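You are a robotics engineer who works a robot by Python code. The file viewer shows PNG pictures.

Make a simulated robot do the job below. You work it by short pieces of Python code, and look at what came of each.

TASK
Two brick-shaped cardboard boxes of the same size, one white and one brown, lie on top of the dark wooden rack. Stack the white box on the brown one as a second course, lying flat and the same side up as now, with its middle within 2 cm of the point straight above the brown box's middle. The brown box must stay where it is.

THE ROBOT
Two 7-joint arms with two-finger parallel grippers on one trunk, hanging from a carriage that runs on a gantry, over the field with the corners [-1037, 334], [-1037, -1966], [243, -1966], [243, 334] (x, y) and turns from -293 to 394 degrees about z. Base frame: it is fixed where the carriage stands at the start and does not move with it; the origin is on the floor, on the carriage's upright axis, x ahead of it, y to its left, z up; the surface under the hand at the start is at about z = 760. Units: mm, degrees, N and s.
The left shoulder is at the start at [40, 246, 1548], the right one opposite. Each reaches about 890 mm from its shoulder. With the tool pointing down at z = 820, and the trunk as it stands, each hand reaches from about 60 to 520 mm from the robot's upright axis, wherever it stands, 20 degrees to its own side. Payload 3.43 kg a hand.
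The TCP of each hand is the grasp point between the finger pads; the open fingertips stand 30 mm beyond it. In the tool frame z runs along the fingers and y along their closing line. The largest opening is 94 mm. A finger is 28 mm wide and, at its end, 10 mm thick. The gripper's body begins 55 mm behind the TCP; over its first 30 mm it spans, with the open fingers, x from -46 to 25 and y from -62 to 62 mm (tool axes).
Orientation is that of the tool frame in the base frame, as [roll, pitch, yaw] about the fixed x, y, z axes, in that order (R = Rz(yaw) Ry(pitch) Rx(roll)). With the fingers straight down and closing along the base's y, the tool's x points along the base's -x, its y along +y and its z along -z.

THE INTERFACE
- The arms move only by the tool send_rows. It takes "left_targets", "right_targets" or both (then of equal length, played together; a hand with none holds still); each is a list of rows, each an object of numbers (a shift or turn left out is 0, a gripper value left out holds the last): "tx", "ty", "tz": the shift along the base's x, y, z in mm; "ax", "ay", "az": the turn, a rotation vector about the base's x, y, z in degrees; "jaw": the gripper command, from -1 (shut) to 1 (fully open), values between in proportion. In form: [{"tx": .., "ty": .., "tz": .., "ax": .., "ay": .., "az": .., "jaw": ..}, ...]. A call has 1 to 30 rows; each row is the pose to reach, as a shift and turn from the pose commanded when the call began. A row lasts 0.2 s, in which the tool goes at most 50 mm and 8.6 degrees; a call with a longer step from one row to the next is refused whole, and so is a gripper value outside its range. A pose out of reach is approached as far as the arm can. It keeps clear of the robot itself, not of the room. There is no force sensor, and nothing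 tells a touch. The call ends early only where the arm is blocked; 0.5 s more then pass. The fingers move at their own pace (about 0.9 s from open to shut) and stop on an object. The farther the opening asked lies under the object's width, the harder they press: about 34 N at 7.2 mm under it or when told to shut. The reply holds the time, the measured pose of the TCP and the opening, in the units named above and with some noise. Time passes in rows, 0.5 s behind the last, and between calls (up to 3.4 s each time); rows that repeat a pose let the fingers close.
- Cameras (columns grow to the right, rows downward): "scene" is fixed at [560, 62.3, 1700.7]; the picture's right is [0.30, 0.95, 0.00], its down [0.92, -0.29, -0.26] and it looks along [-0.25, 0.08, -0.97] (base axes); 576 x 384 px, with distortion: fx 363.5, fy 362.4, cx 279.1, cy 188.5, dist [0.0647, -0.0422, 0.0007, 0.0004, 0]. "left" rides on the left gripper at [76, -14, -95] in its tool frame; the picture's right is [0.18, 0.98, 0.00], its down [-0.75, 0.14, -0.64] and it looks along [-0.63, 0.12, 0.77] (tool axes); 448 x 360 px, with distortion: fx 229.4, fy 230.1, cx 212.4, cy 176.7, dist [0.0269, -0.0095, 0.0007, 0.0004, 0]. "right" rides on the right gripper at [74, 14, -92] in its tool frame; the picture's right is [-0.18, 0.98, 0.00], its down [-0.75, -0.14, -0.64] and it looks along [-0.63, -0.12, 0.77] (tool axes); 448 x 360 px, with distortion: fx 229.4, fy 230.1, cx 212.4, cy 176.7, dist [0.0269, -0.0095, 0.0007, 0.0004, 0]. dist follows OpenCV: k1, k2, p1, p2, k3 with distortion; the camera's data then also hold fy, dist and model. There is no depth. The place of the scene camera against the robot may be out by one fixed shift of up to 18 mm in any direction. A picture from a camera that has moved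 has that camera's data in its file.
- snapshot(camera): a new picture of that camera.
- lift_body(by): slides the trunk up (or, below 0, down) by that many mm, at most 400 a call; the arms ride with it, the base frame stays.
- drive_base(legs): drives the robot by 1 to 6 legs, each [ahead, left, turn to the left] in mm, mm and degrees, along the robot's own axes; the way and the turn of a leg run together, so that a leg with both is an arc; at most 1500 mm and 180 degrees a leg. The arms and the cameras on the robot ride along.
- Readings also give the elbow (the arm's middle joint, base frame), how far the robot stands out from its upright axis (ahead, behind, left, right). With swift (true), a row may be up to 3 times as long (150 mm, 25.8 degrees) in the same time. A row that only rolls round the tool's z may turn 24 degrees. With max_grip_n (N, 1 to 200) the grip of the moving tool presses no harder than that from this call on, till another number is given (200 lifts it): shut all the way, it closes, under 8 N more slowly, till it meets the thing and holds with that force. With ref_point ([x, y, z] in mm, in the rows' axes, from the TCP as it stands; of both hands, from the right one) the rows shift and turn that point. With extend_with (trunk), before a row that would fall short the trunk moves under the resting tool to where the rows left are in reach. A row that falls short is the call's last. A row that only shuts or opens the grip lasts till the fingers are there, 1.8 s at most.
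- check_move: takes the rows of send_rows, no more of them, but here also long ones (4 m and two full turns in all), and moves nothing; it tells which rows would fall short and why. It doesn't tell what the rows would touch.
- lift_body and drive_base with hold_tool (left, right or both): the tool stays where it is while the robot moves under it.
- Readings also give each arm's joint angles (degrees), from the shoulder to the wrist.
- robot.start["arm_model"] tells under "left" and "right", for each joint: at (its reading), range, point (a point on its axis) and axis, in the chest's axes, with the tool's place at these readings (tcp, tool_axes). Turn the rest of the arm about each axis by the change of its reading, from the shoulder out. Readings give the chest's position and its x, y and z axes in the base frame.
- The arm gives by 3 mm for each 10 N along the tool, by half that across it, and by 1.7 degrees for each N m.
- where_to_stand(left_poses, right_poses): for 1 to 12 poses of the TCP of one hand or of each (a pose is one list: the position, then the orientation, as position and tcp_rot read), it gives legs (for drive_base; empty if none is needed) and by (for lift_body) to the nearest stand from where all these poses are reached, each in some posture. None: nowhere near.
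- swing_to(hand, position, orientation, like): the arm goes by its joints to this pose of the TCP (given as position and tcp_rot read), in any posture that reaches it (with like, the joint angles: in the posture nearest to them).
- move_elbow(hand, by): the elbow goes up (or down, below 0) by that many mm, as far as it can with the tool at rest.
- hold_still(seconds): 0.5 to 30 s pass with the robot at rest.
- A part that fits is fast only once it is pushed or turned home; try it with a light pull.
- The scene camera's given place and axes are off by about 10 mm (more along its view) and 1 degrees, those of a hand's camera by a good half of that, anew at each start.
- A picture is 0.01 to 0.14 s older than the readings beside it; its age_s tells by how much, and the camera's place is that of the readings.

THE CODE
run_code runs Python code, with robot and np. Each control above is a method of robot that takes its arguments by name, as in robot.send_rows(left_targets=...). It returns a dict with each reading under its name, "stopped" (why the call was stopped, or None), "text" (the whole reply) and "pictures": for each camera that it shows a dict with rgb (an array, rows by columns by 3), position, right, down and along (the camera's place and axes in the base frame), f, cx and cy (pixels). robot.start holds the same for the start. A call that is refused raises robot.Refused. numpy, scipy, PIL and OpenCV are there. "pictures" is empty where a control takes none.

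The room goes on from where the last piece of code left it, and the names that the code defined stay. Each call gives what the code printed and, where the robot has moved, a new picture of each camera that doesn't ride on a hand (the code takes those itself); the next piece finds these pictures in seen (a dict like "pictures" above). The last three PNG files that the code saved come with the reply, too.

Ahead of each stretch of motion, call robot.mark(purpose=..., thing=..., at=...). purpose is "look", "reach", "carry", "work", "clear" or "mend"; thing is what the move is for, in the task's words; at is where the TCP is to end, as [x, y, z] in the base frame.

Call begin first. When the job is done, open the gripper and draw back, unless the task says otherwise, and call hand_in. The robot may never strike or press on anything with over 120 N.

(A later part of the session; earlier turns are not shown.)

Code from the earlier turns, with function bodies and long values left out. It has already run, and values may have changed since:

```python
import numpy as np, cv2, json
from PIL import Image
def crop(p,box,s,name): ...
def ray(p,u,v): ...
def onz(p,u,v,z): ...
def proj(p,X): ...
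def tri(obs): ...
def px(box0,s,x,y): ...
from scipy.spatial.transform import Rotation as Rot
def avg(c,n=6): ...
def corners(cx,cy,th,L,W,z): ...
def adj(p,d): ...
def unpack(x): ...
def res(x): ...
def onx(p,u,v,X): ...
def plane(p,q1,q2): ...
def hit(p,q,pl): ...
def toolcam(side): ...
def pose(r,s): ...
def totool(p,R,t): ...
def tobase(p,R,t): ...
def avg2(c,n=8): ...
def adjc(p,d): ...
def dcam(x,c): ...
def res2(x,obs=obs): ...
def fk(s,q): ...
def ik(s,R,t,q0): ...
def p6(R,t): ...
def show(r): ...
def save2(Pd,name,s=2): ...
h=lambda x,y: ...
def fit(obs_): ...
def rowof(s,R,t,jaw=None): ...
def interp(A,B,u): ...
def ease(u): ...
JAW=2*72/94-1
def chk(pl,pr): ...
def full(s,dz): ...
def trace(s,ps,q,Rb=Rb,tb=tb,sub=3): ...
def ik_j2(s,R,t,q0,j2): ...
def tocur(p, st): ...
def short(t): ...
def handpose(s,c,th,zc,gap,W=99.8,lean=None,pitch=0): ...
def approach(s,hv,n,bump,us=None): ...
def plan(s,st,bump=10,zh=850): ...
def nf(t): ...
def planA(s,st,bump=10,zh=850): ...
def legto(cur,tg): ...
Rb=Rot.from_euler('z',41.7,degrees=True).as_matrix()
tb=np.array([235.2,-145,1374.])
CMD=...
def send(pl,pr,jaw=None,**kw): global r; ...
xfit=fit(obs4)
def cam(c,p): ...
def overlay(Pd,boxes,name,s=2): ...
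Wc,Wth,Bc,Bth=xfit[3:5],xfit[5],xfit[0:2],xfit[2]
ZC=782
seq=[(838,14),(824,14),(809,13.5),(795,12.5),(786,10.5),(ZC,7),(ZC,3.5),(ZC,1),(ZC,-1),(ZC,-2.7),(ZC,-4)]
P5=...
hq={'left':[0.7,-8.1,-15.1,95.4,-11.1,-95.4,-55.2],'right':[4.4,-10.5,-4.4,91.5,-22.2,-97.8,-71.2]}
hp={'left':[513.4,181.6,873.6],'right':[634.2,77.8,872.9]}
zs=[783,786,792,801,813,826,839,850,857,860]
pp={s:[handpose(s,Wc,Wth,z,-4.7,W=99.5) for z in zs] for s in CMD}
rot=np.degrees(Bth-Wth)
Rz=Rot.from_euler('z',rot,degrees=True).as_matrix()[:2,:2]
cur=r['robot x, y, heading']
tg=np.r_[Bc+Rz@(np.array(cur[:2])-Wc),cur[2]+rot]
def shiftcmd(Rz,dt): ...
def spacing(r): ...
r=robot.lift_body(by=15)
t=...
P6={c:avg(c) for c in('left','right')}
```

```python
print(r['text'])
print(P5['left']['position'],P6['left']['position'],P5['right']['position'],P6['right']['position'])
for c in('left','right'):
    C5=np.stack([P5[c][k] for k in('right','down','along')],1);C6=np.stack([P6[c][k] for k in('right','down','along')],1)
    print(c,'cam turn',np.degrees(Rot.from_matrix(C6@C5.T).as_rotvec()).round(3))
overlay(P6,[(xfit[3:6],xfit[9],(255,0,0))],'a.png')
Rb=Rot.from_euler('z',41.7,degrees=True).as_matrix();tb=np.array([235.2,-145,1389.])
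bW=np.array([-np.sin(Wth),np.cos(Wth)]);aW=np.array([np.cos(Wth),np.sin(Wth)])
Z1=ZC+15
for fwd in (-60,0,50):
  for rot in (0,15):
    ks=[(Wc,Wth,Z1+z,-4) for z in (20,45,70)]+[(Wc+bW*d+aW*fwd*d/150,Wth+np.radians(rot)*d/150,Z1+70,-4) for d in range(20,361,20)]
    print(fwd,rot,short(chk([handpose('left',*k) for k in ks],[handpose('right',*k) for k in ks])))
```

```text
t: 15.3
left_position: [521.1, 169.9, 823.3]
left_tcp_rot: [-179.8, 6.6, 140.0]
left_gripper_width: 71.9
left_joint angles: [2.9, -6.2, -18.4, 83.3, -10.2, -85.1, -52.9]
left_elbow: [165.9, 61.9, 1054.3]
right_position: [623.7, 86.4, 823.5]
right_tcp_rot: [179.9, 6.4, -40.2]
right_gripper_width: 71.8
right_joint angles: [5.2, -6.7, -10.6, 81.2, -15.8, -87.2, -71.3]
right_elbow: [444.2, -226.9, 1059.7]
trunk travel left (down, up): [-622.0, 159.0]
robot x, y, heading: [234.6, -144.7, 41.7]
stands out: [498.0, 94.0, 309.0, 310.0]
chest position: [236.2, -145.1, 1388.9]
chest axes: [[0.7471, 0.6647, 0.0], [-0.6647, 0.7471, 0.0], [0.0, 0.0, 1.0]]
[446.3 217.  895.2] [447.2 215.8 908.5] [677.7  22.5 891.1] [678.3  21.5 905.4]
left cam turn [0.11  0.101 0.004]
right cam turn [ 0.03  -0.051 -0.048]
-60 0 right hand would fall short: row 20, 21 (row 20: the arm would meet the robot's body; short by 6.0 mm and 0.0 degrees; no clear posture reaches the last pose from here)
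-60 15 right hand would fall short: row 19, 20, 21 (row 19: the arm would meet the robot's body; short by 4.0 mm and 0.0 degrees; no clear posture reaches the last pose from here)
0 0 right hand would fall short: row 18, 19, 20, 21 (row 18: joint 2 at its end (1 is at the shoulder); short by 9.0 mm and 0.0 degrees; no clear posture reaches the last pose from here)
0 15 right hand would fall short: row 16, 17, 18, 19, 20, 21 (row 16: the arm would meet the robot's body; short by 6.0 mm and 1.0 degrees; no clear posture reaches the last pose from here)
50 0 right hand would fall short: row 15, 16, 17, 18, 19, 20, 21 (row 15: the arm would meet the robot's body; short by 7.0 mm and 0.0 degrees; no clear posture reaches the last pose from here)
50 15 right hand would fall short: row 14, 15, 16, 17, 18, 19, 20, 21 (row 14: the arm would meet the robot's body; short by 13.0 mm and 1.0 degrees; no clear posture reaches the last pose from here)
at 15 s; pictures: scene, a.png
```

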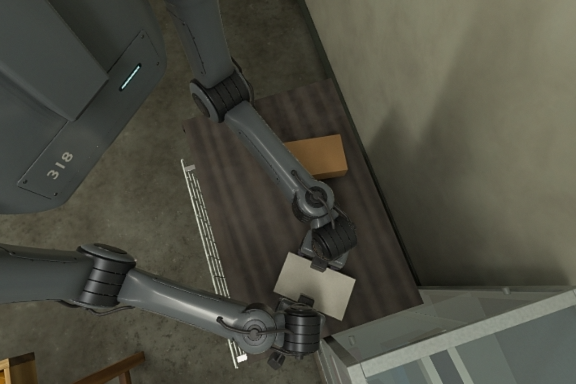

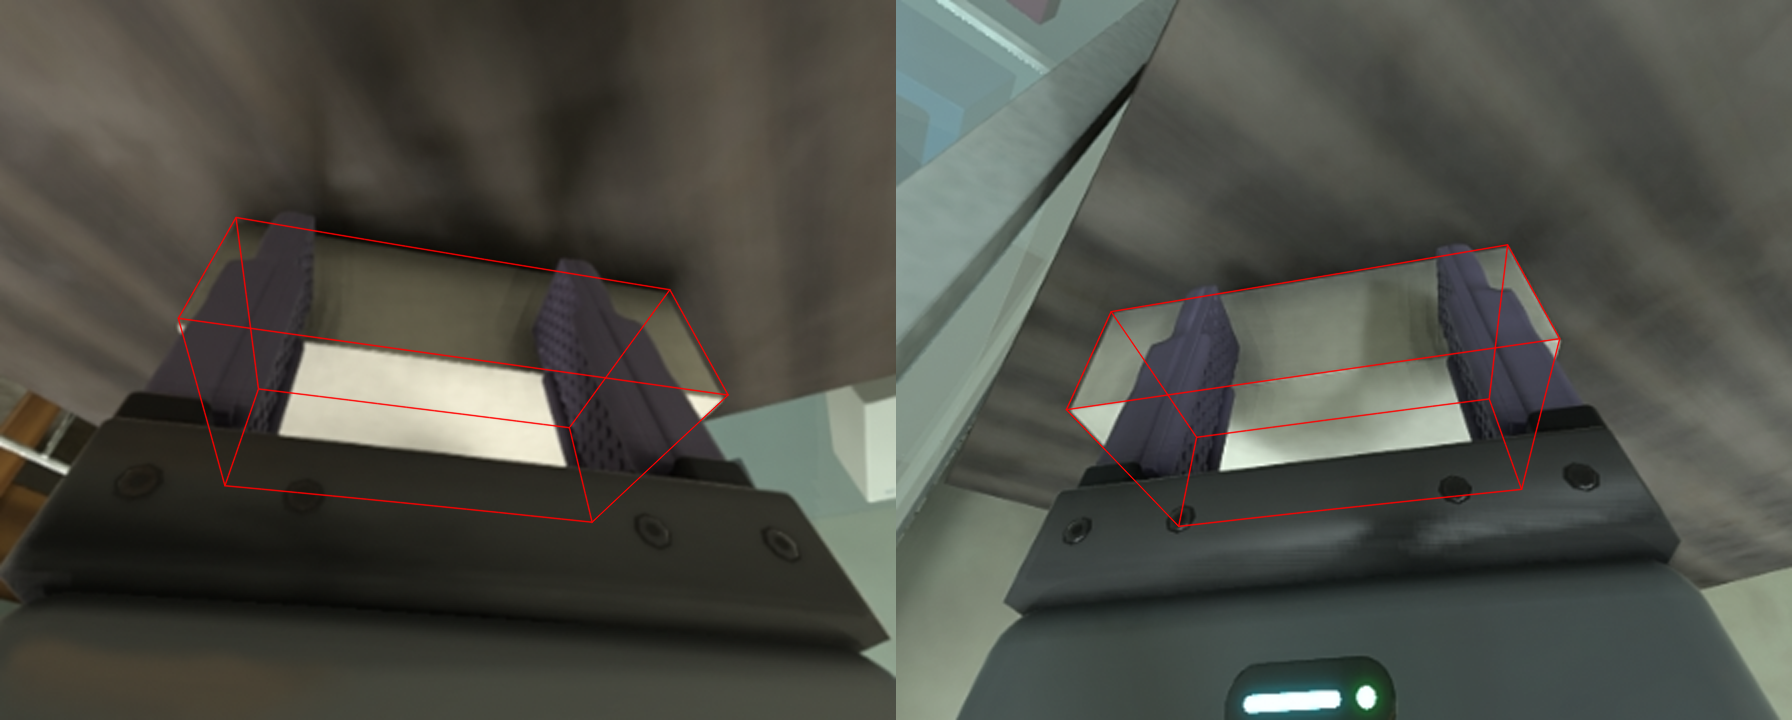

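```python
robot.mark(purpose='mend',thing='white box',at=[float(v) for v in handpose('right',Wc,Wth,786,0)[1]])
n3=np.array([np.sin(Wth),-np.cos(Wth),0]);sg={'left':-1,'right':1}
pp={s:[(CMD[s][0],CMD[s][1]+sg[s]*n3*o+np.array([0,0,-dz])) for o,dz in [(3,1),(3,6),(3,10)]] for s in CMD}
r=send(pp['left'],pp['right'])
print('spacing cmd (old bookkeeping)',(CMD['right'][1]-CMD['left'][1])@n3,'meas',spacing(r))
```

```text
stopped None
t 16.4
left_position [520.6, 171.3, 813.2]
left_tcp_rot [-179.9, 6.9, 139.9]
left_gripper_width 71.9
left_joint angles [2.9, -6.2, -18.0, 81.8, -10.5, -83.5, -53.1]
left_elbow [165.9, 61.9, 1054.3]
right_position [623.6, 85.2, 816.0]
right_tcp_rot [179.9, 6.7, -40.1]
right_gripper_width 71.8
right_joint angles [5.3, -6.6, -10.4, 79.7, -15.9, -85.7, -71.4]
right_elbow [446.9, -227.1, 1057.3]
robot x, y, heading [234.6, -144.7, 41.7]
chest position [236.2, -145.2, 1388.8]
left err [-1.   0.8 -2. ] [-0.01  0.14 -0.07]
right err [ 1.5 -0.8  0.8] [-0.27 -0.17 -0.04]
spacing cmd (old bookkeeping) 131.21388823796806 meas 134.24682491589886
at 16 s; pictures: scene
```

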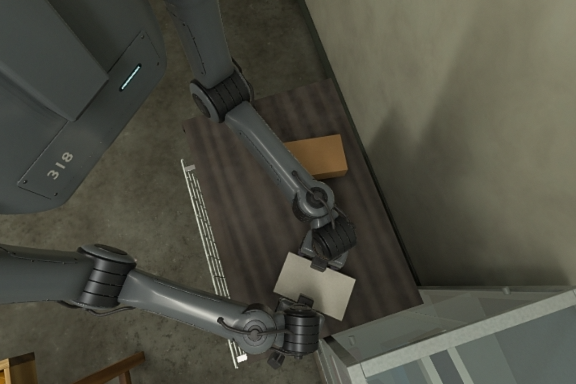

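```python
P7={c:avg(c) for c in('left','right')}
J={'hover':hq,
 'sq':{'left':[2.8,-6.3,-18.4,83.3,-9.9,-85.1,-53.2],'right':[5.5,-6.5,-9.9,80.8,-20.1,-87.1,-67.5]},
 'up':{'left':[2.9,-6.2,-18.4,83.3,-10.2,-85.1,-52.9],'right':[5.2,-6.7,-10.6,81.2,-15.8,-87.2,-71.3]},
 'now':{s:r[s+'_joint angles'] for s in CMD}}
a3=np.array([np.cos(Wth),np.sin(Wth),0]);Bm=np.stack([n3,a3,[0,0,1]])
for k,v in J.items():
    out=[]
    for s in CMD:
        R,t,_=fk(s,np.array(v[s]));out.append((Bm@Rb@t).round(1));out.append(round(np.degrees(np.arcsin(-sg[s]*(Rb@R[:,2])@n3)),2))
    print(k,out)
for c in('left','right'):
    ims=[cv2.resize(p[c]['rgb'][90:240,60:390],None,fx=4,fy=4,interpolation=cv2.INTER_CUBIC) for p in(P5,P7)]
    im=np.vstack(ims).astype(float);im=(255*(im/255)**0.7).astype(np.uint8);Image.fromarray(im).save(c+'.png')
```

```text
hover [array([   1.6,  426.4, -500.1]), np.float64(7.21), array([ 161.7,  426.8, -501.9]), np.float64(7.17)]
sq [array([  15.3,  424.7, -565.2]), np.float64(6.55), array([ 148.6,  425.4, -565.1]), np.float64(6.42)]
up [array([  14.8,  425.6, -564.8]), np.float64(6.49), array([ 148.1,  425.9, -564.5]), np.float64(6.36)]
now [array([  14. ,  424.9, -574.2]), np.float64(6.81), array([ 148.3,  425.2, -573.3]), np.float64(6.68)]
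at 16 s; pictures: left.png, right.png
```

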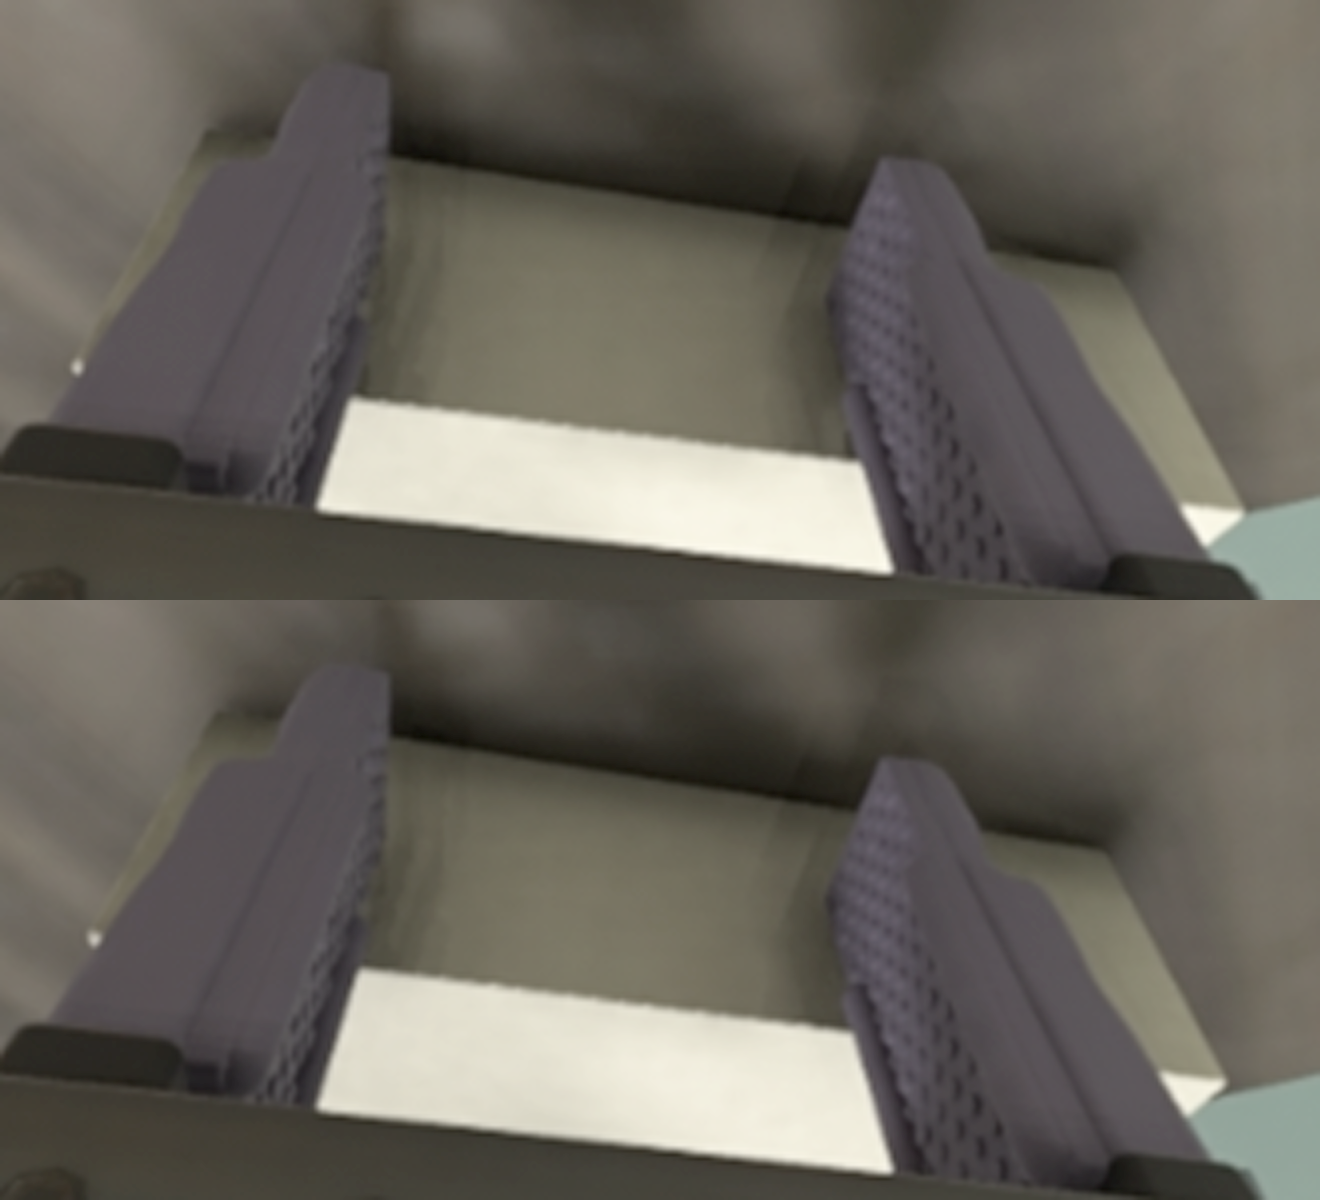

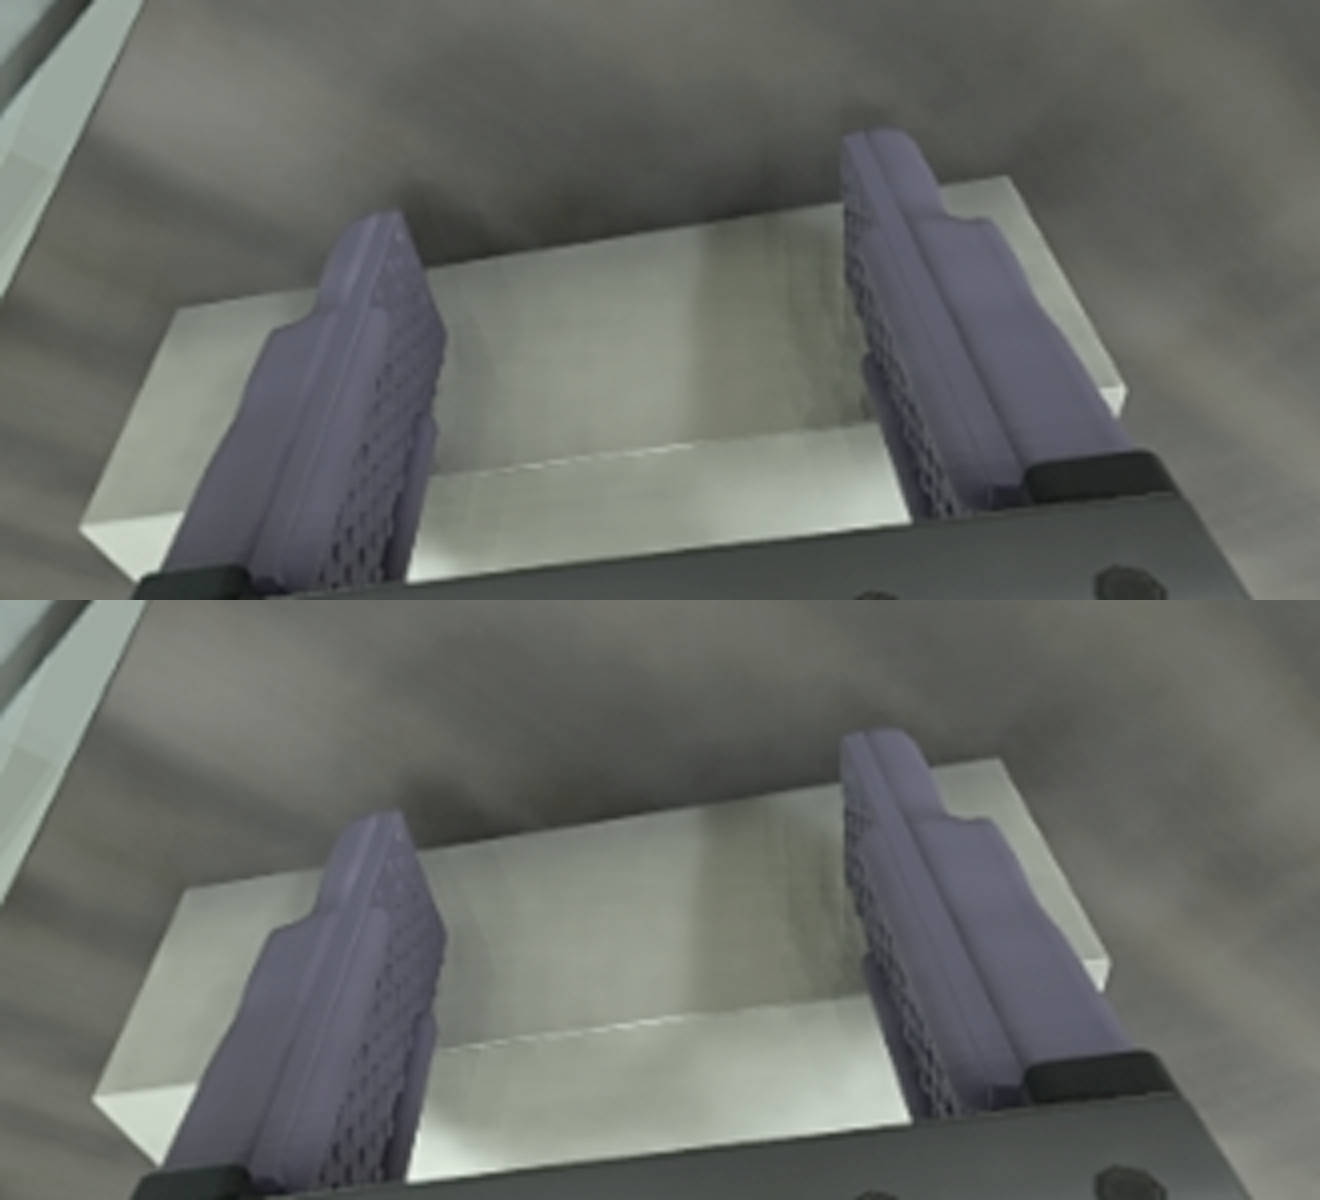

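```python
ZC=787;G=-6.0
seq=[(ZC,-3),(ZC,-5),(ZC,G),(ZC+2,G),(ZC+7,G),(ZC+12,G)]
pp={s:[handpose(s,Wc,Wth,z,g,W=99.5) for z,g in seq] for s in CMD}
for s in CMD: print(rowof(s,*pp[s][0]))
t=chk(pp['left'],pp['right']);print(t)
def fkrep(r):
    o=[]
    for s in CMD:
        R,t,_=fk(s,np.array(r[s+'_joint angles']));o.append((Rb@t+np.array([tb[0],tb[1],r['chest position'][2]])-CMD[s][1]).round(1))
    print('fk-cmd',o,'spacing',spacing(r))
if t.startswith('every'):
    robot.mark(purpose='carry',thing='white box',at=[float(v) for v in handpose('right',Bc,Bth,ZC+53.6,0)[1]])
    r=send(pp['left'],pp['right']);fkrep(r)
    P8={c:avg(c) for c in('left','right')};overlay(P8,[(xfit[3:6],xfit[9]+12,(255,0,0))],'a.png')
```

```text
{'tx': 1.5310880238642994, 'ty': -1.2867670586315114, 'tz': 0.0, 'ax': 0.0, 'ay': 0.0, 'az': 0.0}
{'tx': -1.5310880238642994, 'ty': 1.2867670586315256, 'tz': 0.0, 'ax': 0.0, 'ay': 0.0, 'az': 0.0}
every row is in reach
stopped None
t 18.0
left_position [522.5, 171.1, 825.1]
left_tcp_rot [-179.7, 6.1, 140.0]
left_gripper_width 71.9
left_joint angles [3.1, -6.1, -18.8, 83.3, -10.2, -85.5, -52.5]
left_elbow [166.6, 61.9, 1055.4]
right_position [622.4, 84.7, 825.3]
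right_tcp_rot [179.9, 6.0, -40.1]
right_gripper_width 71.8
right_joint angles [5.1, -6.5, -11.0, 81.7, -15.9, -87.6, -70.7]
right_elbow [450.2, -229.7, 1058.9]
robot x, y, heading [234.6, -144.7, 41.7]
chest position [236.3, -145.2, 1388.8]
left err [-3.   3.9 -2.1] [0.35 0.88 0.01]
right err [ 4.1 -4.6 -1.9] [-0.72 -0.7  -0.04]
fk-cmd [array([-4.7,  3.4, -2.1]), array([ 3.8, -4.1, -0.8])] spacing 132.07940793325807
at 18 s; pictures: scene, a.png
```

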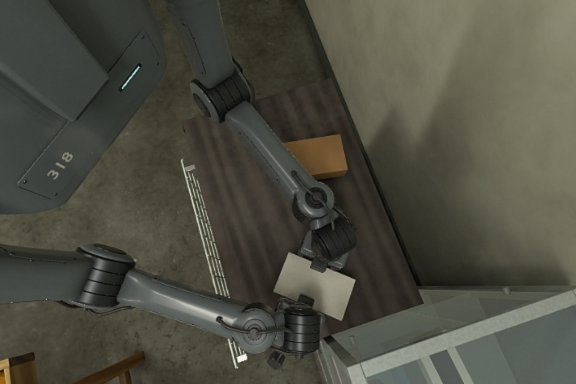

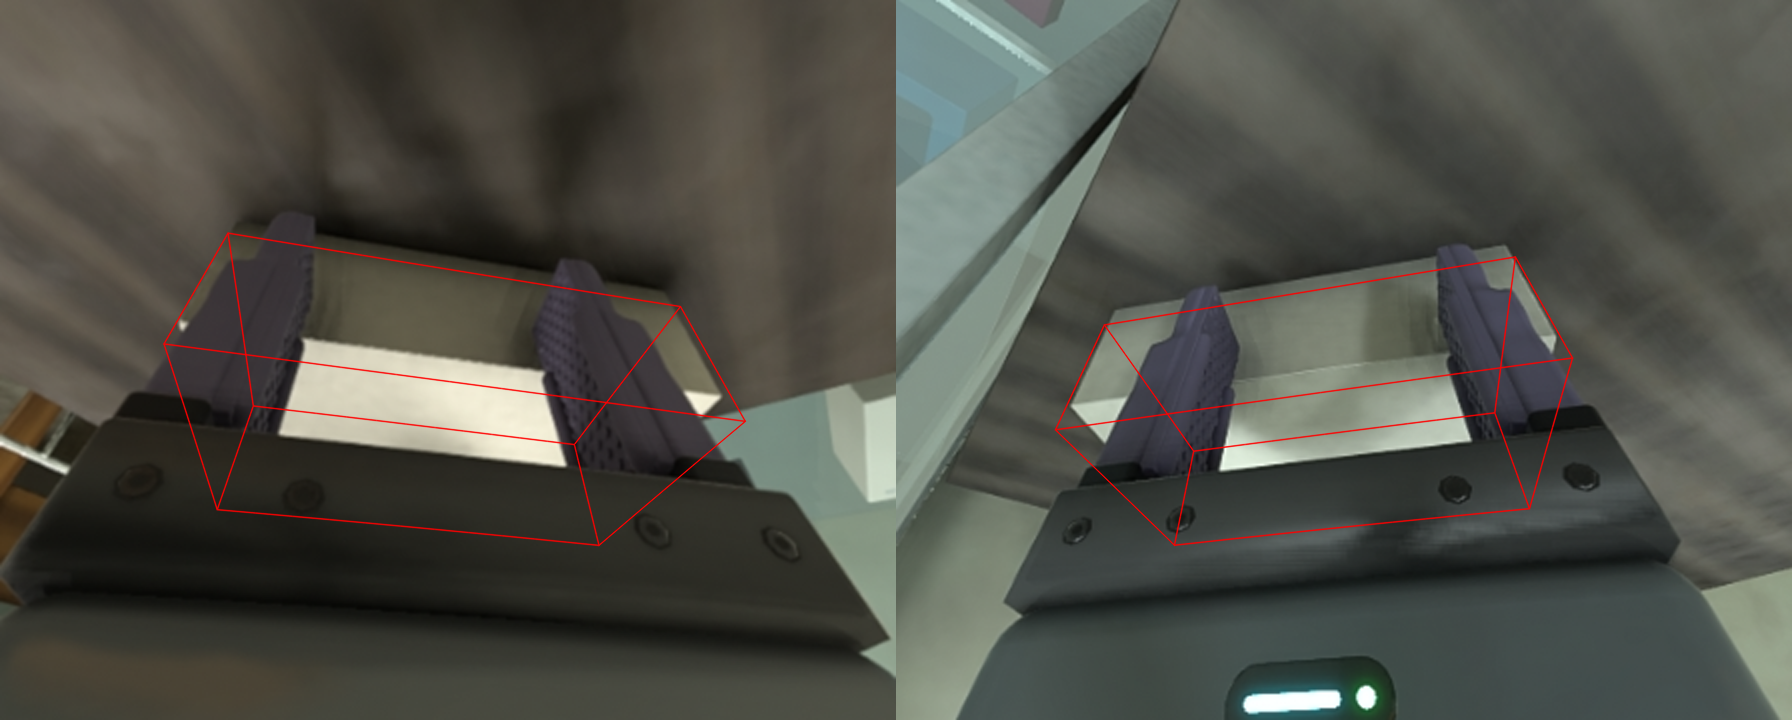

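```python
ZC=785;G=-11.0
seq=[(793,-5),(787,-5),(ZC,-7),(ZC,-9.5),(ZC,G),(ZC+2,G),(ZC+6,G),(ZC+10,G)]
pp={s:[handpose(s,Wc,Wth,z,g,W=99.5) for z,g in seq] for s in CMD}
t=chk(pp['left'],pp['right']);print(t)
if t.startswith('every'):
    robot.mark(purpose='mend',thing='white box',at=[float(v) for v in pp['right'][-1][1]])
    r=send(pp['left'],pp['right']);fkrep(r)
    P9={c:avg(c) for c in('left','right')};overlay(P9,[(xfit[3:6],xfit[9]+10,(255,0,0))],'a.png')
```

```text
every row is in reach
stopped None
t 20.0
left_position [523.5, 171.4, 820.0]
left_tcp_rot [-179.7, 5.4, 140.0]
left_gripper_width 71.9
left_joint angles [3.7, -5.7, -19.6, 82.1, -9.9, -85.1, -51.9]
left_elbow [170.2, 66.3, 1055.5]
right_position [623.2, 86.4, 822.8]
right_tcp_rot [179.9, 5.5, -40.3]
right_gripper_width 71.8
right_joint angles [5.7, -6.0, -12.0, 80.6, -15.6, -87.0, -70.1]
right_elbow [448.2, -227.7, 1059.4]
robot x, y, heading [234.6, -144.7, 41.7]
chest position [236.2, -145.1, 1388.8]
left err [-5.8  7.4 -3.2] [0.8  1.42 0.01]
right err [ 8.8 -6.1 -0.4] [-1.04 -1.08 -0.24]
fk-cmd [array([-8.2,  7.1, -2.7]), array([ 8.3, -5.4, -0.3])] spacing 131.0156097570057
at 20 s; pictures: scene, a.png
```

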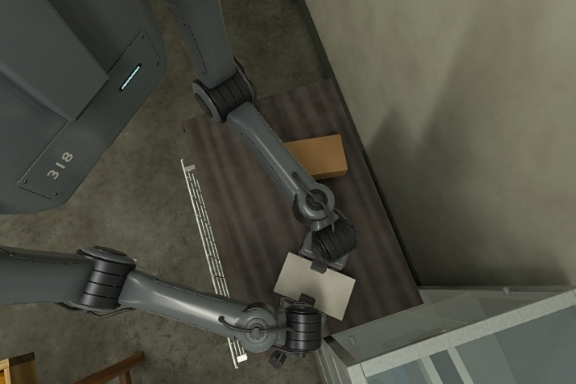

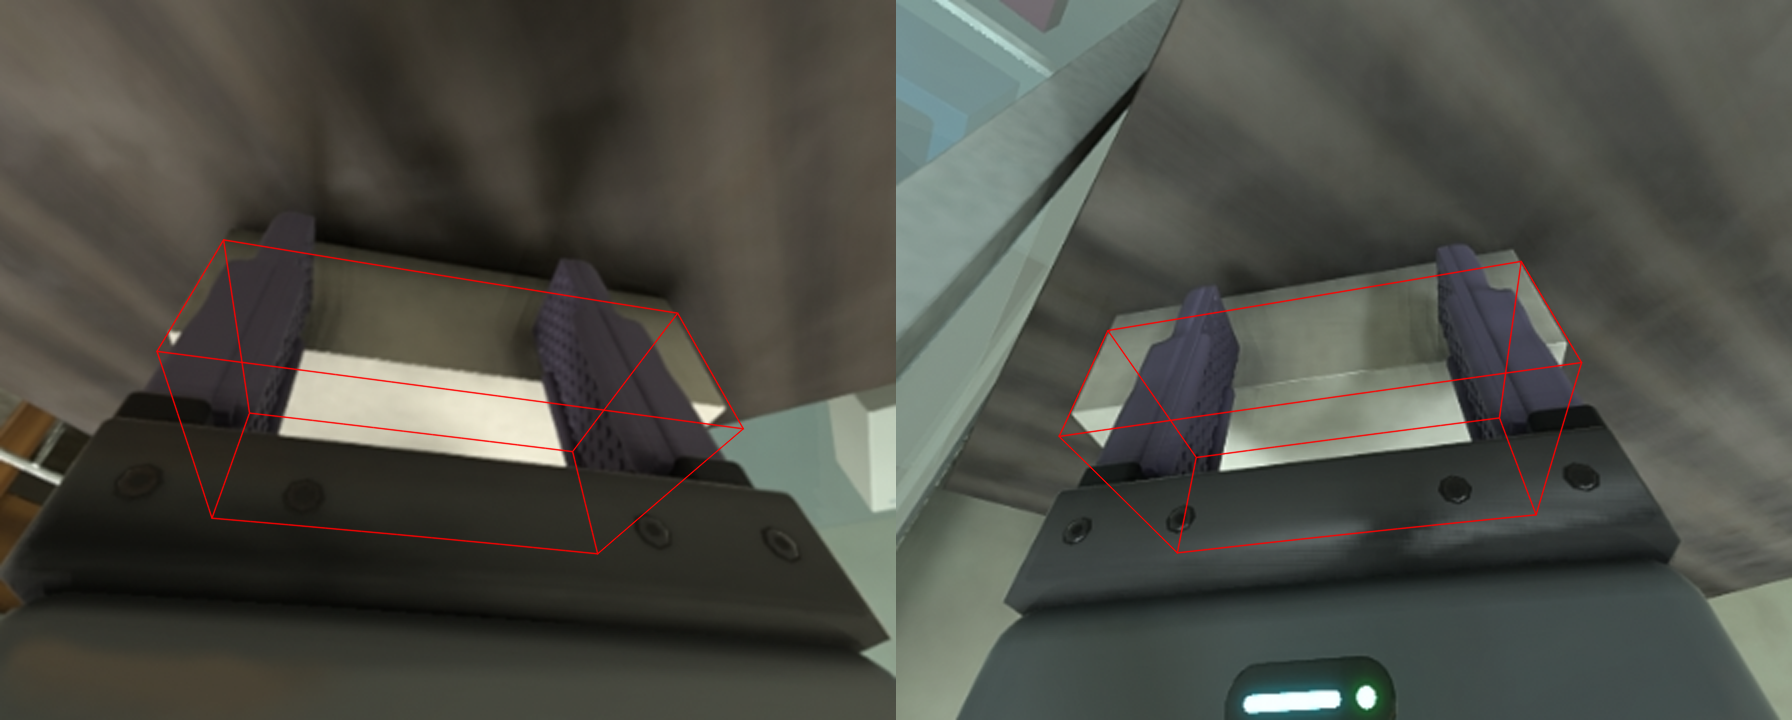

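```python
overlay(P9,[(xfit[3:6],xfit[9],(255,0,0))],'a.png')
L_,W_,H_,Z0=169.5,99.6,53.6,759.0
GAM=np.radians(60);WOP=50.
def vpose(s,c,th,zt,da=0,db=0,sq=0,gam=None,lean=0):
    # zt: TCP height; da, db: stand-off from end / side; sq: squeeze along the diagonal
    g=GAM if gam is None else gam;k=1 if s=='left' else -1
    a=np.array([np.cos(th),np.sin(th),0]);b=np.array([-np.sin(th),np.cos(th),0]);Z=np.array([0,0,1.])
    m=np.array([L_/2-WOP*np.sin(GAM)/2,W_/2-WOP*np.cos(GAM)/2])+14*np.array([np.cos(GAM),np.sin(GAM)])
    q=np.array([L_/2-WOP*np.sin(GAM),W_/2-WOP*np.cos(GAM)]);q/=np.linalg.norm(q)
    m=m+np.array([da,db])-sq*q
    o=k*(np.cos(g)*a+np.sin(g)*b);l=np.radians(lean)
    z=-np.cos(l)*Z-np.sin(l)*o;xx=np.cos(l)*o-np.sin(l)*Z
    return np.stack([xx,np.cross(z,xx),z],1),np.array([c[0],c[1],zt])+k*(m[0]*a+m[1]*b)
def fingerclear(p,w,c,th):
    R,t=p;a=np.array([np.cos(th),np.sin(th),0]);b=np.array([-np.sin(th),np.cos(th),0]);pts=[]
    for sy in(-1,1):
        for z,tk in((30,10),(5,20),(-10,20)):
            for x in np.linspace(-14,14,8):
                for y in np.linspace(0,tk,5): pts.append([x,sy*(w/2+y),z])
    X=np.array(pts)@R.T+t-np.array([c[0],c[1],0])
    d=np.stack([np.abs(X@a)-L_/2,np.abs(X@b)-W_/2],1)
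    return (np.linalg.norm(np.maximum(d,0),axis=1)+np.minimum(d.max(1),0)).min()
ZT=805
from scipy.interpolate import PchipInterpolator
def spline(wps,ts,tt):
    R0=wps[0][0];V=np.array([np.r_[p[1],Rot.from_matrix(p[0]@R0.T).as_rotvec()] for p in wps])
    O=PchipInterpolator(ts,V)(tt);return [(Rot.from_rotvec(o[3:]).as_matrix()@R0,o[:3]) for o in O]
pp={}
for s in CMD:
    k=1 if s=='left' else -1
    rel=handpose(s,Wc,Wth,792,5,W=99.5,lean=5)
    wps=[CMD[s],rel,vpose(s,Wc,Wth,810,da=-2,db=24,gam=np.radians(78),lean=2),vpose(s,Wc,Wth,ZT,da=9,db=13,gam=np.radians(63)),vpose(s,Wc,Wth,ZT,da=6,db=5)]
    pp[s]=spline(wps,[0,2,7,9,11],np.arange(1,12))
ws=[72,72,68,62,56,50,50,50,50,50,50]
for s in CMD:
    print(s,[round(fingerclear(p,w,Wc,Wth),1) for p,w in zip(pp[s],ws)],[round(fingerclear(p,72,Wc,Wth),1) for p in pp[s]],pp[s][-1][1].round(0))
more={s:[vpose(s,Wc,Wth,z,sq=7) for z in(ZT,ZT+15,ZT+45,ZT+75)]+[vpose(s,Wc+(Bc-Wc)*u,Wth+(Bth-Wth)*u,ZT+75,sq=7) for u in np.arange(1,11)/10]+[vpose(s,Bc,Bth,ZT+54,sq=7),vpose(s,Bc,Bth,ZT+54,da=8,db=8),vpose(s,Bc,Bth,ZT+130,da=15,db=15)] for s in CMD}
print(chk(pp['left']+more['left'],pp['right']+more['right']))
```

```text
left [np.float64(-2.4), np.float64(4.3), np.float64(8.1), np.float64(10.1), np.float64(10.0), np.float64(8.0), np.float64(6.0), np.float64(8.6), np.float64(10.3), np.float64(8.9), np.float64(5.0)] [np.float64(-2.4), np.float64(4.3), np.float64(8.1), np.float64(9.9), np.float64(9.4), np.float64(8.8), np.float64(15.5), np.float64(15.9), np.float64(16.5), np.float64(14.2), np.float64(10.5)] [589. 233. 805.]
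right [np.float64(-2.3), np.float64(4.3), np.float64(7.6), np.float64(9.2), np.float64(9.0), np.float64(7.8), np.float64(6.0), np.float64(8.3), np.float64(10.3), np.float64(8.9), np.float64(5.0)] [np.float64(-2.3), np.float64(4.3), np.float64(7.6), np.float64(9.0), np.float64(8.9), np.float64(10.8), np.float64(15.5), np.float64(16.2), np.float64(16.5), np.float64(14.2), np.float64(10.5)] [574.  46. 805.]
every row is in reach
at 20 s; pictures: scene, a.png
```

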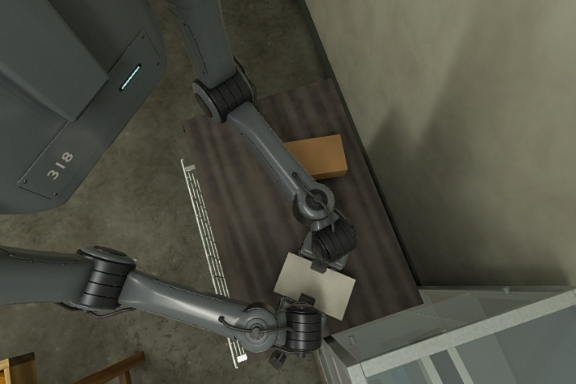

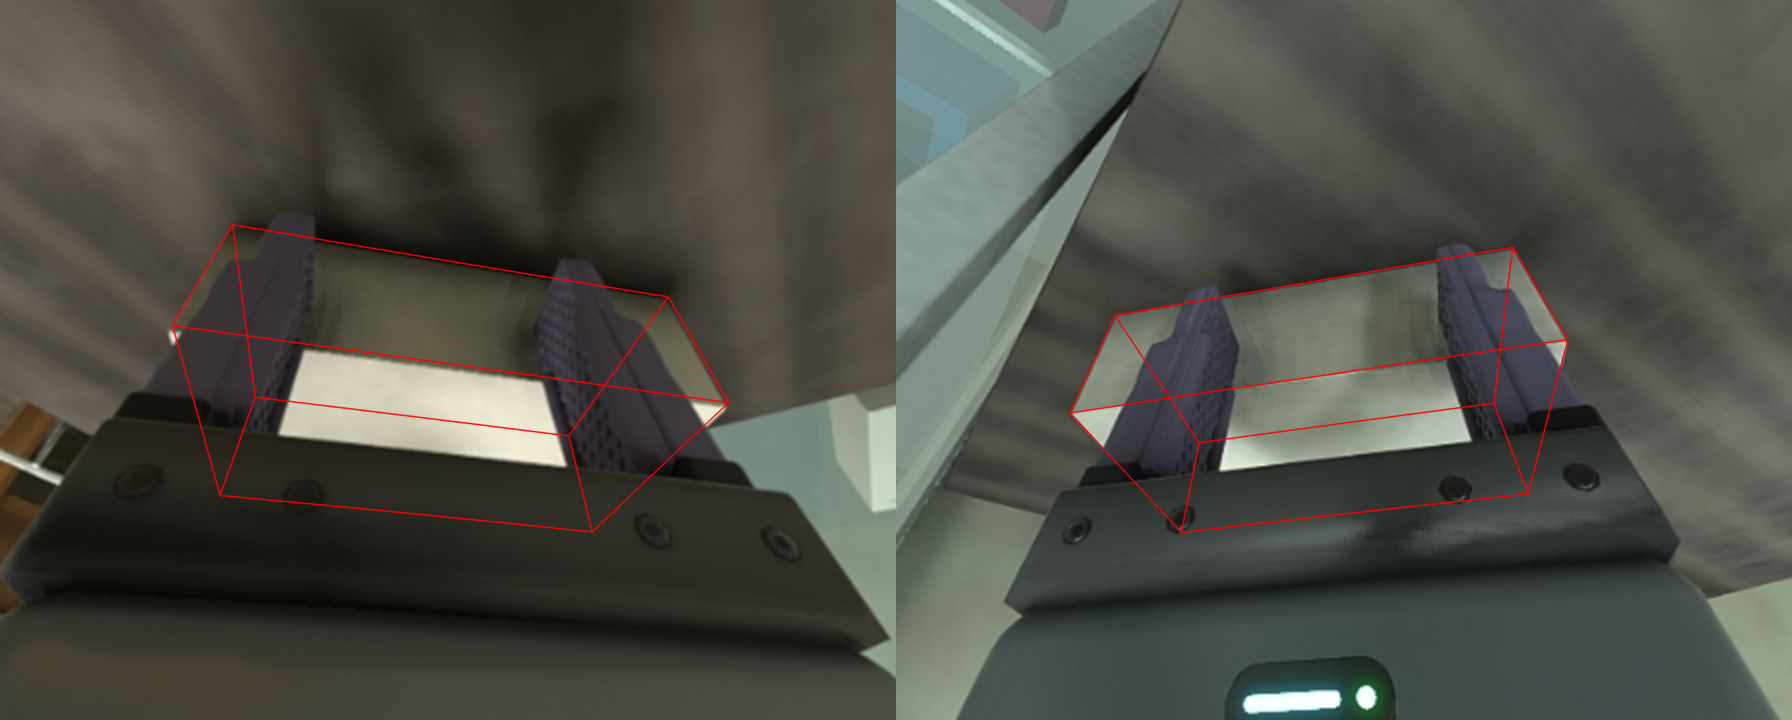

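```python
SQ=6.5
for s in CMD:
    pp[s]=pp[s]+[vpose(s,Wc,Wth,ZT,da=3,db=2.2),vpose(s,Wc,Wth,ZT,sq=0),vpose(s,Wc,Wth,ZT,sq=2.8),vpose(s,Wc,Wth,ZT,sq=5),vpose(s,Wc,Wth,ZT,sq=SQ)]
jaws=[JAW]*5+[2*WOP/94-1]*11
robot.mark(purpose='mend',thing='white box',at=[float(v) for v in pp['right'][-1][1]])
r=robot.send_rows(left_targets=[rowof('left',*p,jaw=j) for p,j in zip(pp['left'],jaws)],right_targets=[rowof('right',*p,jaw=j) for p,j in zip(pp['right'],jaws)])
for s in CMD: CMD[s]=pp[s][-1]
show(r);fkrep(r)
for s in CMD:
    R,t=pose(r,s);print(s,'err',(t-CMD[s][1]).round(1),np.degrees(Rot.from_matrix(R@CMD[s][0].T).as_rotvec()).round(2))
P10={c:avg(c) for c in('left','right')};overlay(P10,[(xfit[3:6],xfit[9],(255,0,0))],'a.png')
```

```text
stopped None
t 23.4
left_position [587.9, 224.9, 804.5]
left_tcp_rot [179.8, -0.1, 110.4]
left_gripper_width 51.3
left_joint angles [24.0, -5.9, -23.4, 54.9, -21.3, -78.3, -66.6]
left_elbow [252.9, 141.5, 1091.7]
right_position [576.2, 54.7, 805.0]
right_tcp_rot [179.7, -0.2, -69.7]
right_gripper_width 51.3
right_joint angles [-0.6, 0.1, -26.4, 86.8, 1.8, -86.6, -44.1]
right_elbow [438.3, -274.6, 1049.1]
robot x, y, heading [234.6, -144.8, 41.7]
chest position [236.3, -145.3, 1388.8]
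fk-cmd [array([ 0.2,  6.2, -0.3]), array([-2. , -6.1, -0.3])] spacing 170.60167056626378
left err [ 0.1  6.1 -0.5] [ 0.16 -0.15  0.44]
right err [ 0.9 -6.   0. ] [-0.29  0.21  0.34]
at 23 s; pictures: scene, a.png
```

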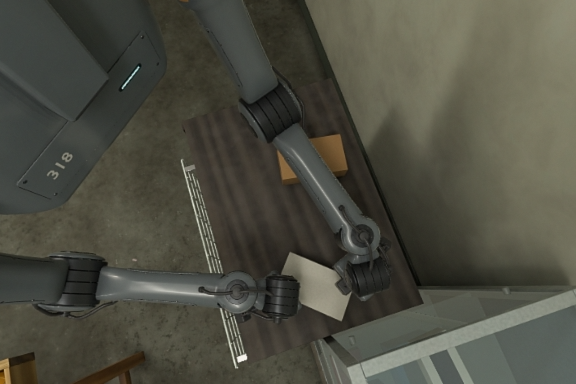

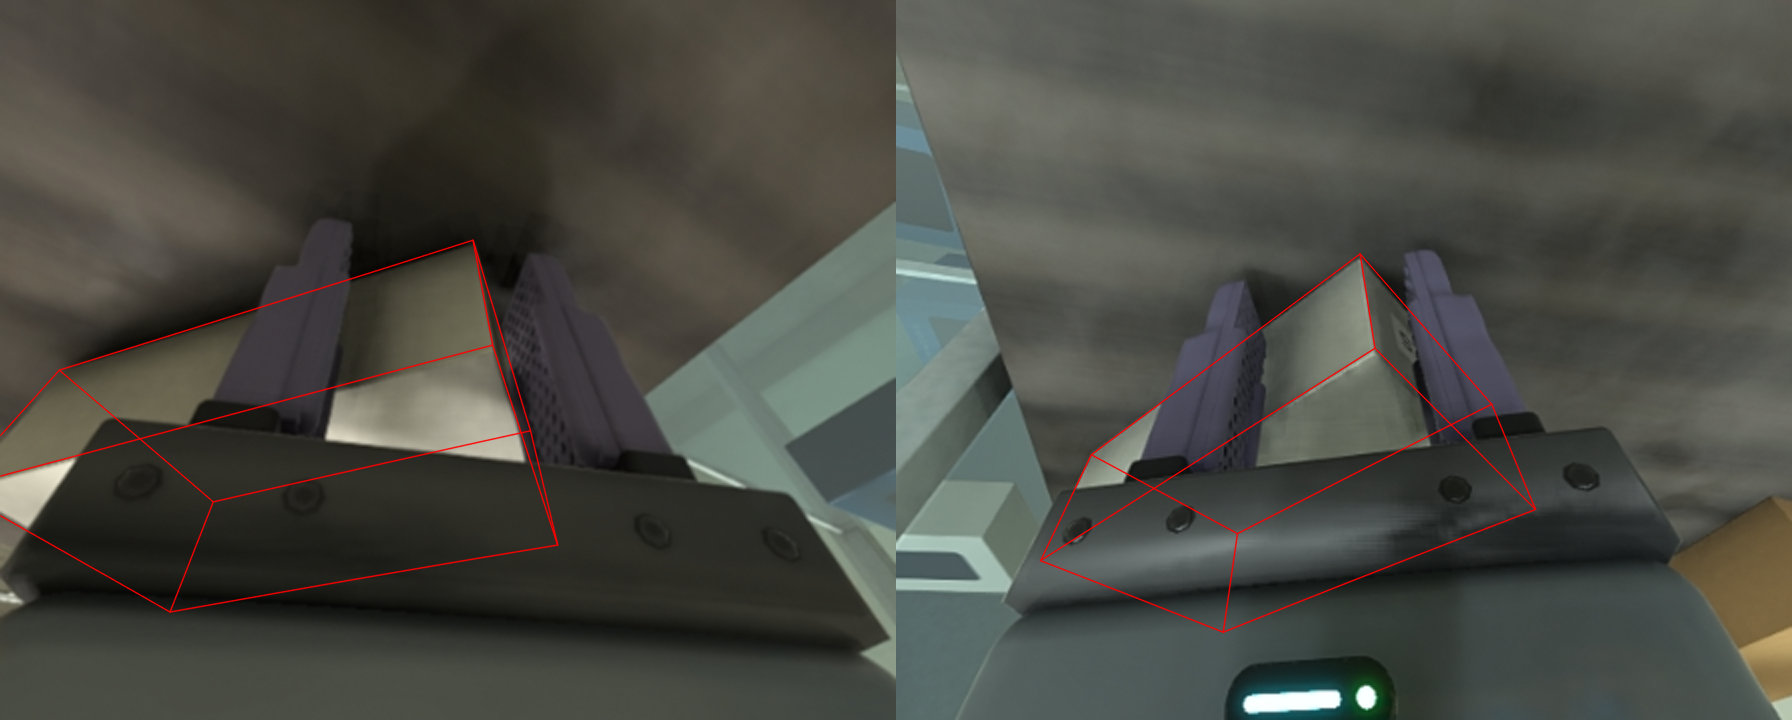

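```python
robot.mark(purpose='carry',thing='white box',at=[float(v) for v in vpose('right',Bc,Bth,ZT+53.6)[1]])
pp={s:[vpose(s,Wc,Wth,ZT+z,sq=SQ) for z in(2,7,12)] for s in CMD}
r=send(pp['left'],pp['right']);fkrep(r)
P11={c:avg(c) for c in('left','right')};overlay(P11,[(xfit[3:6],xfit[9]+12,(255,0,0))],'a.png')
```

```text
stopped None
t 24.4
left_position [589.1, 225.2, 817.0]
left_tcp_rot [179.9, -0.3, 110.4]
left_gripper_width 51.7
left_joint angles [23.2, -5.8, -22.8, 58.0, -22.1, -80.7, -66.2]
left_elbow [254.0, 136.3, 1089.4]
right_position [574.4, 54.8, 813.1]
right_tcp_rot [179.8, -0.1, -69.7]
right_gripper_width 51.4
right_joint angles [-0.8, 0.3, -26.6, 88.6, 1.9, -87.9, -43.9]
right_elbow [440.2, -279.4, 1050.5]
robot x, y, heading [234.6, -144.7, 41.7]
chest position [236.1, -145.2, 1388.8]
left err [1.3 6.4 0. ] [0.32 0.01 0.44]
right err [-0.9 -5.9 -3.9] [-0.16  0.15  0.34]
fk-cmd [array([-0.2,  6.6, -0.2]), array([-2.2, -5.4, -2.8])] spacing 171.0328915735216
at 24 s; pictures: scene, a.png
```

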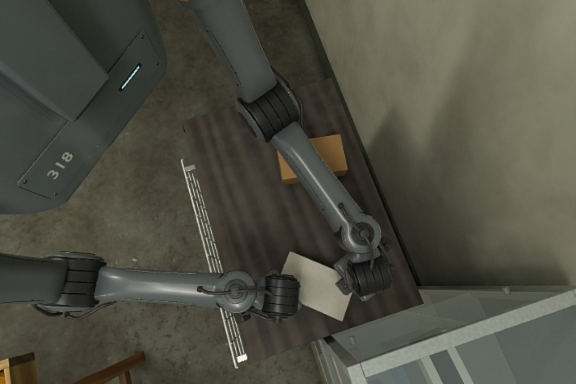

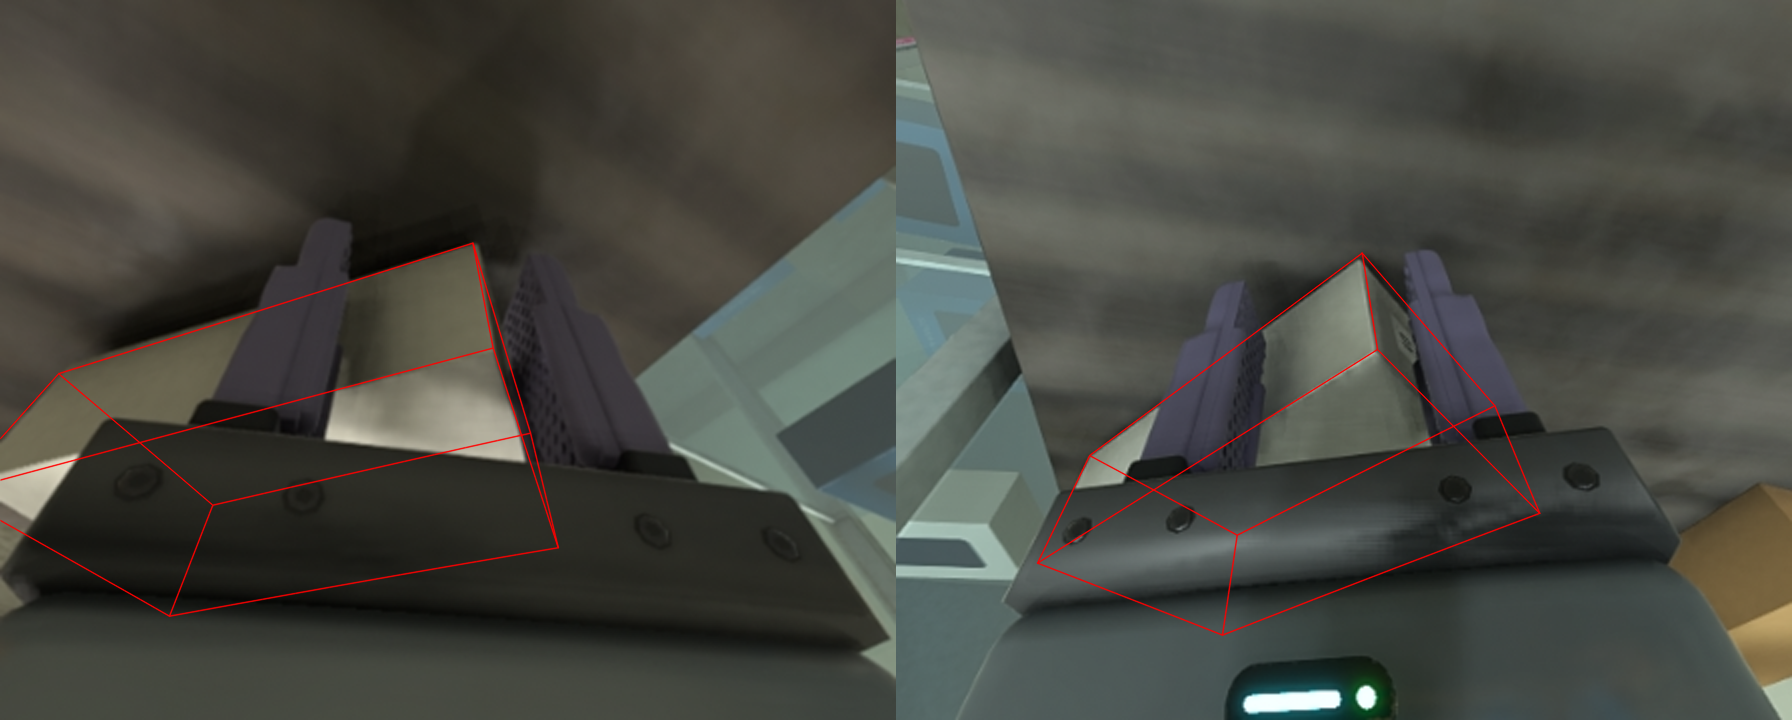

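```python
SQ2=7.5;N=23
ss=lambda u:(lambda v:3*v*v-2*v**3)(np.clip(u,0,1))
def cpose(s,i):
    k=(i+1)/N;u=ss((k-0.04)/0.96)
    z=ZT+12+70*ss(k/0.42)-10*ss((k-0.7)/0.3)
    return vpose(s,Wc+(Bc-Wc)*u,Wth+(Bth-Wth)*u,z,sq=SQ+(SQ2-SQ)*min(1,(i+1)/2))
pp={s:[cpose(s,i) for i in range(N)] for s in CMD}
more={s:[vpose(s,Bc,Bth,ZT+62,sq=SQ2),vpose(s,Bc,Bth,ZT+53,sq=SQ2),vpose(s,Bc,Bth,ZT+53,da=8,db=8),vpose(s,Bc,Bth,ZT+130,da=15,db=15)] for s in CMD}
t=chk(pp['left']+more['left'],pp['right']+more['right']);print(t)
# margin: the same path run 15 mm too far
ex={s:[(p[0],p[1]+np.array([-14,5,0])*(i+1)/N) for i,p in enumerate(pp[s])] for s in CMD};print(chk(ex['left'],ex['right']))
print([(round(float(np.linalg.norm((a[1]+b[1])[:2]/2-Bc))),round(float(a[1][2]-ZT))) for a,b in zip(pp['left'],pp['right'])])
if t.startswith('every'):
    robot.mark(purpose='carry',thing='white box',at=[float(v) for v in vpose('right',Bc,Bth,ZT+53.6)[1]])
    r=send(pp['left'],pp['right']);fkrep(r)
    P12={c:avg(c) for c in('left','right')};overlay(P12,[(xfit[0:3],xfit[9]+72,(255,0,0)),(xfit[0:3],xfit[9],(0,255,255))],'a.png')
```

```text
every row is in reach
right hand would fall short: row 23 (row 23: the arm would meet the robot's body; short by 5.0 mm and 0.0 degrees; the last pose is in reach with the trunk moved by -350.0 mm; with extend_with the robot looks for a place from which the rows are in reach)
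[(322, 14), (320, 20), (314, 28), (305, 38), (293, 49), (279, 59), (263, 69), (244, 77), (224, 81), (204, 82), (182, 82), (160, 82), (139, 82), (117, 82), (96, 82), (77, 82), (58, 82), (42, 80), (28, 78), (16, 76), (7, 74), (2, 73), (0, 72)]
stopped None
t 31.3
left_position [236.2, 315.4, 876.6]
left_tcp_rot [180.0, -0.1, 142.1]
left_gripper_width 51.9
left_joint angles [-15.0, -10.8, 27.1, 114.5, -22.5, -96.6, -86.1]
left_elbow [89.5, -11.7, 1058.1]
right_position [314.0, 163.9, 874.4]
right_tcp_rot [179.8, -0.4, -37.8]
right_gripper_width 52.1
right_joint angles [58.3, -22.0, -107.0, 65.3, -73.9, -24.6, 77.7]
right_elbow [515.0, -18.9, 1225.4]
robot x, y, heading [234.6, -144.7, 41.7]
chest position [236.2, -145.3, 1389.3]
left err [-3.2  5.9 -0.4] [0.06 0.08 0.66]
right err [ 3.4 -6.2 -2.6] [-0.4  -0.19  0.76]
fk-cmd [array([-3.8,  6.1,  0. ]), array([ 2.5, -5.9, -2. ])] spacing 170.30880775814265
at 31 s; pictures: scene, a.png
```

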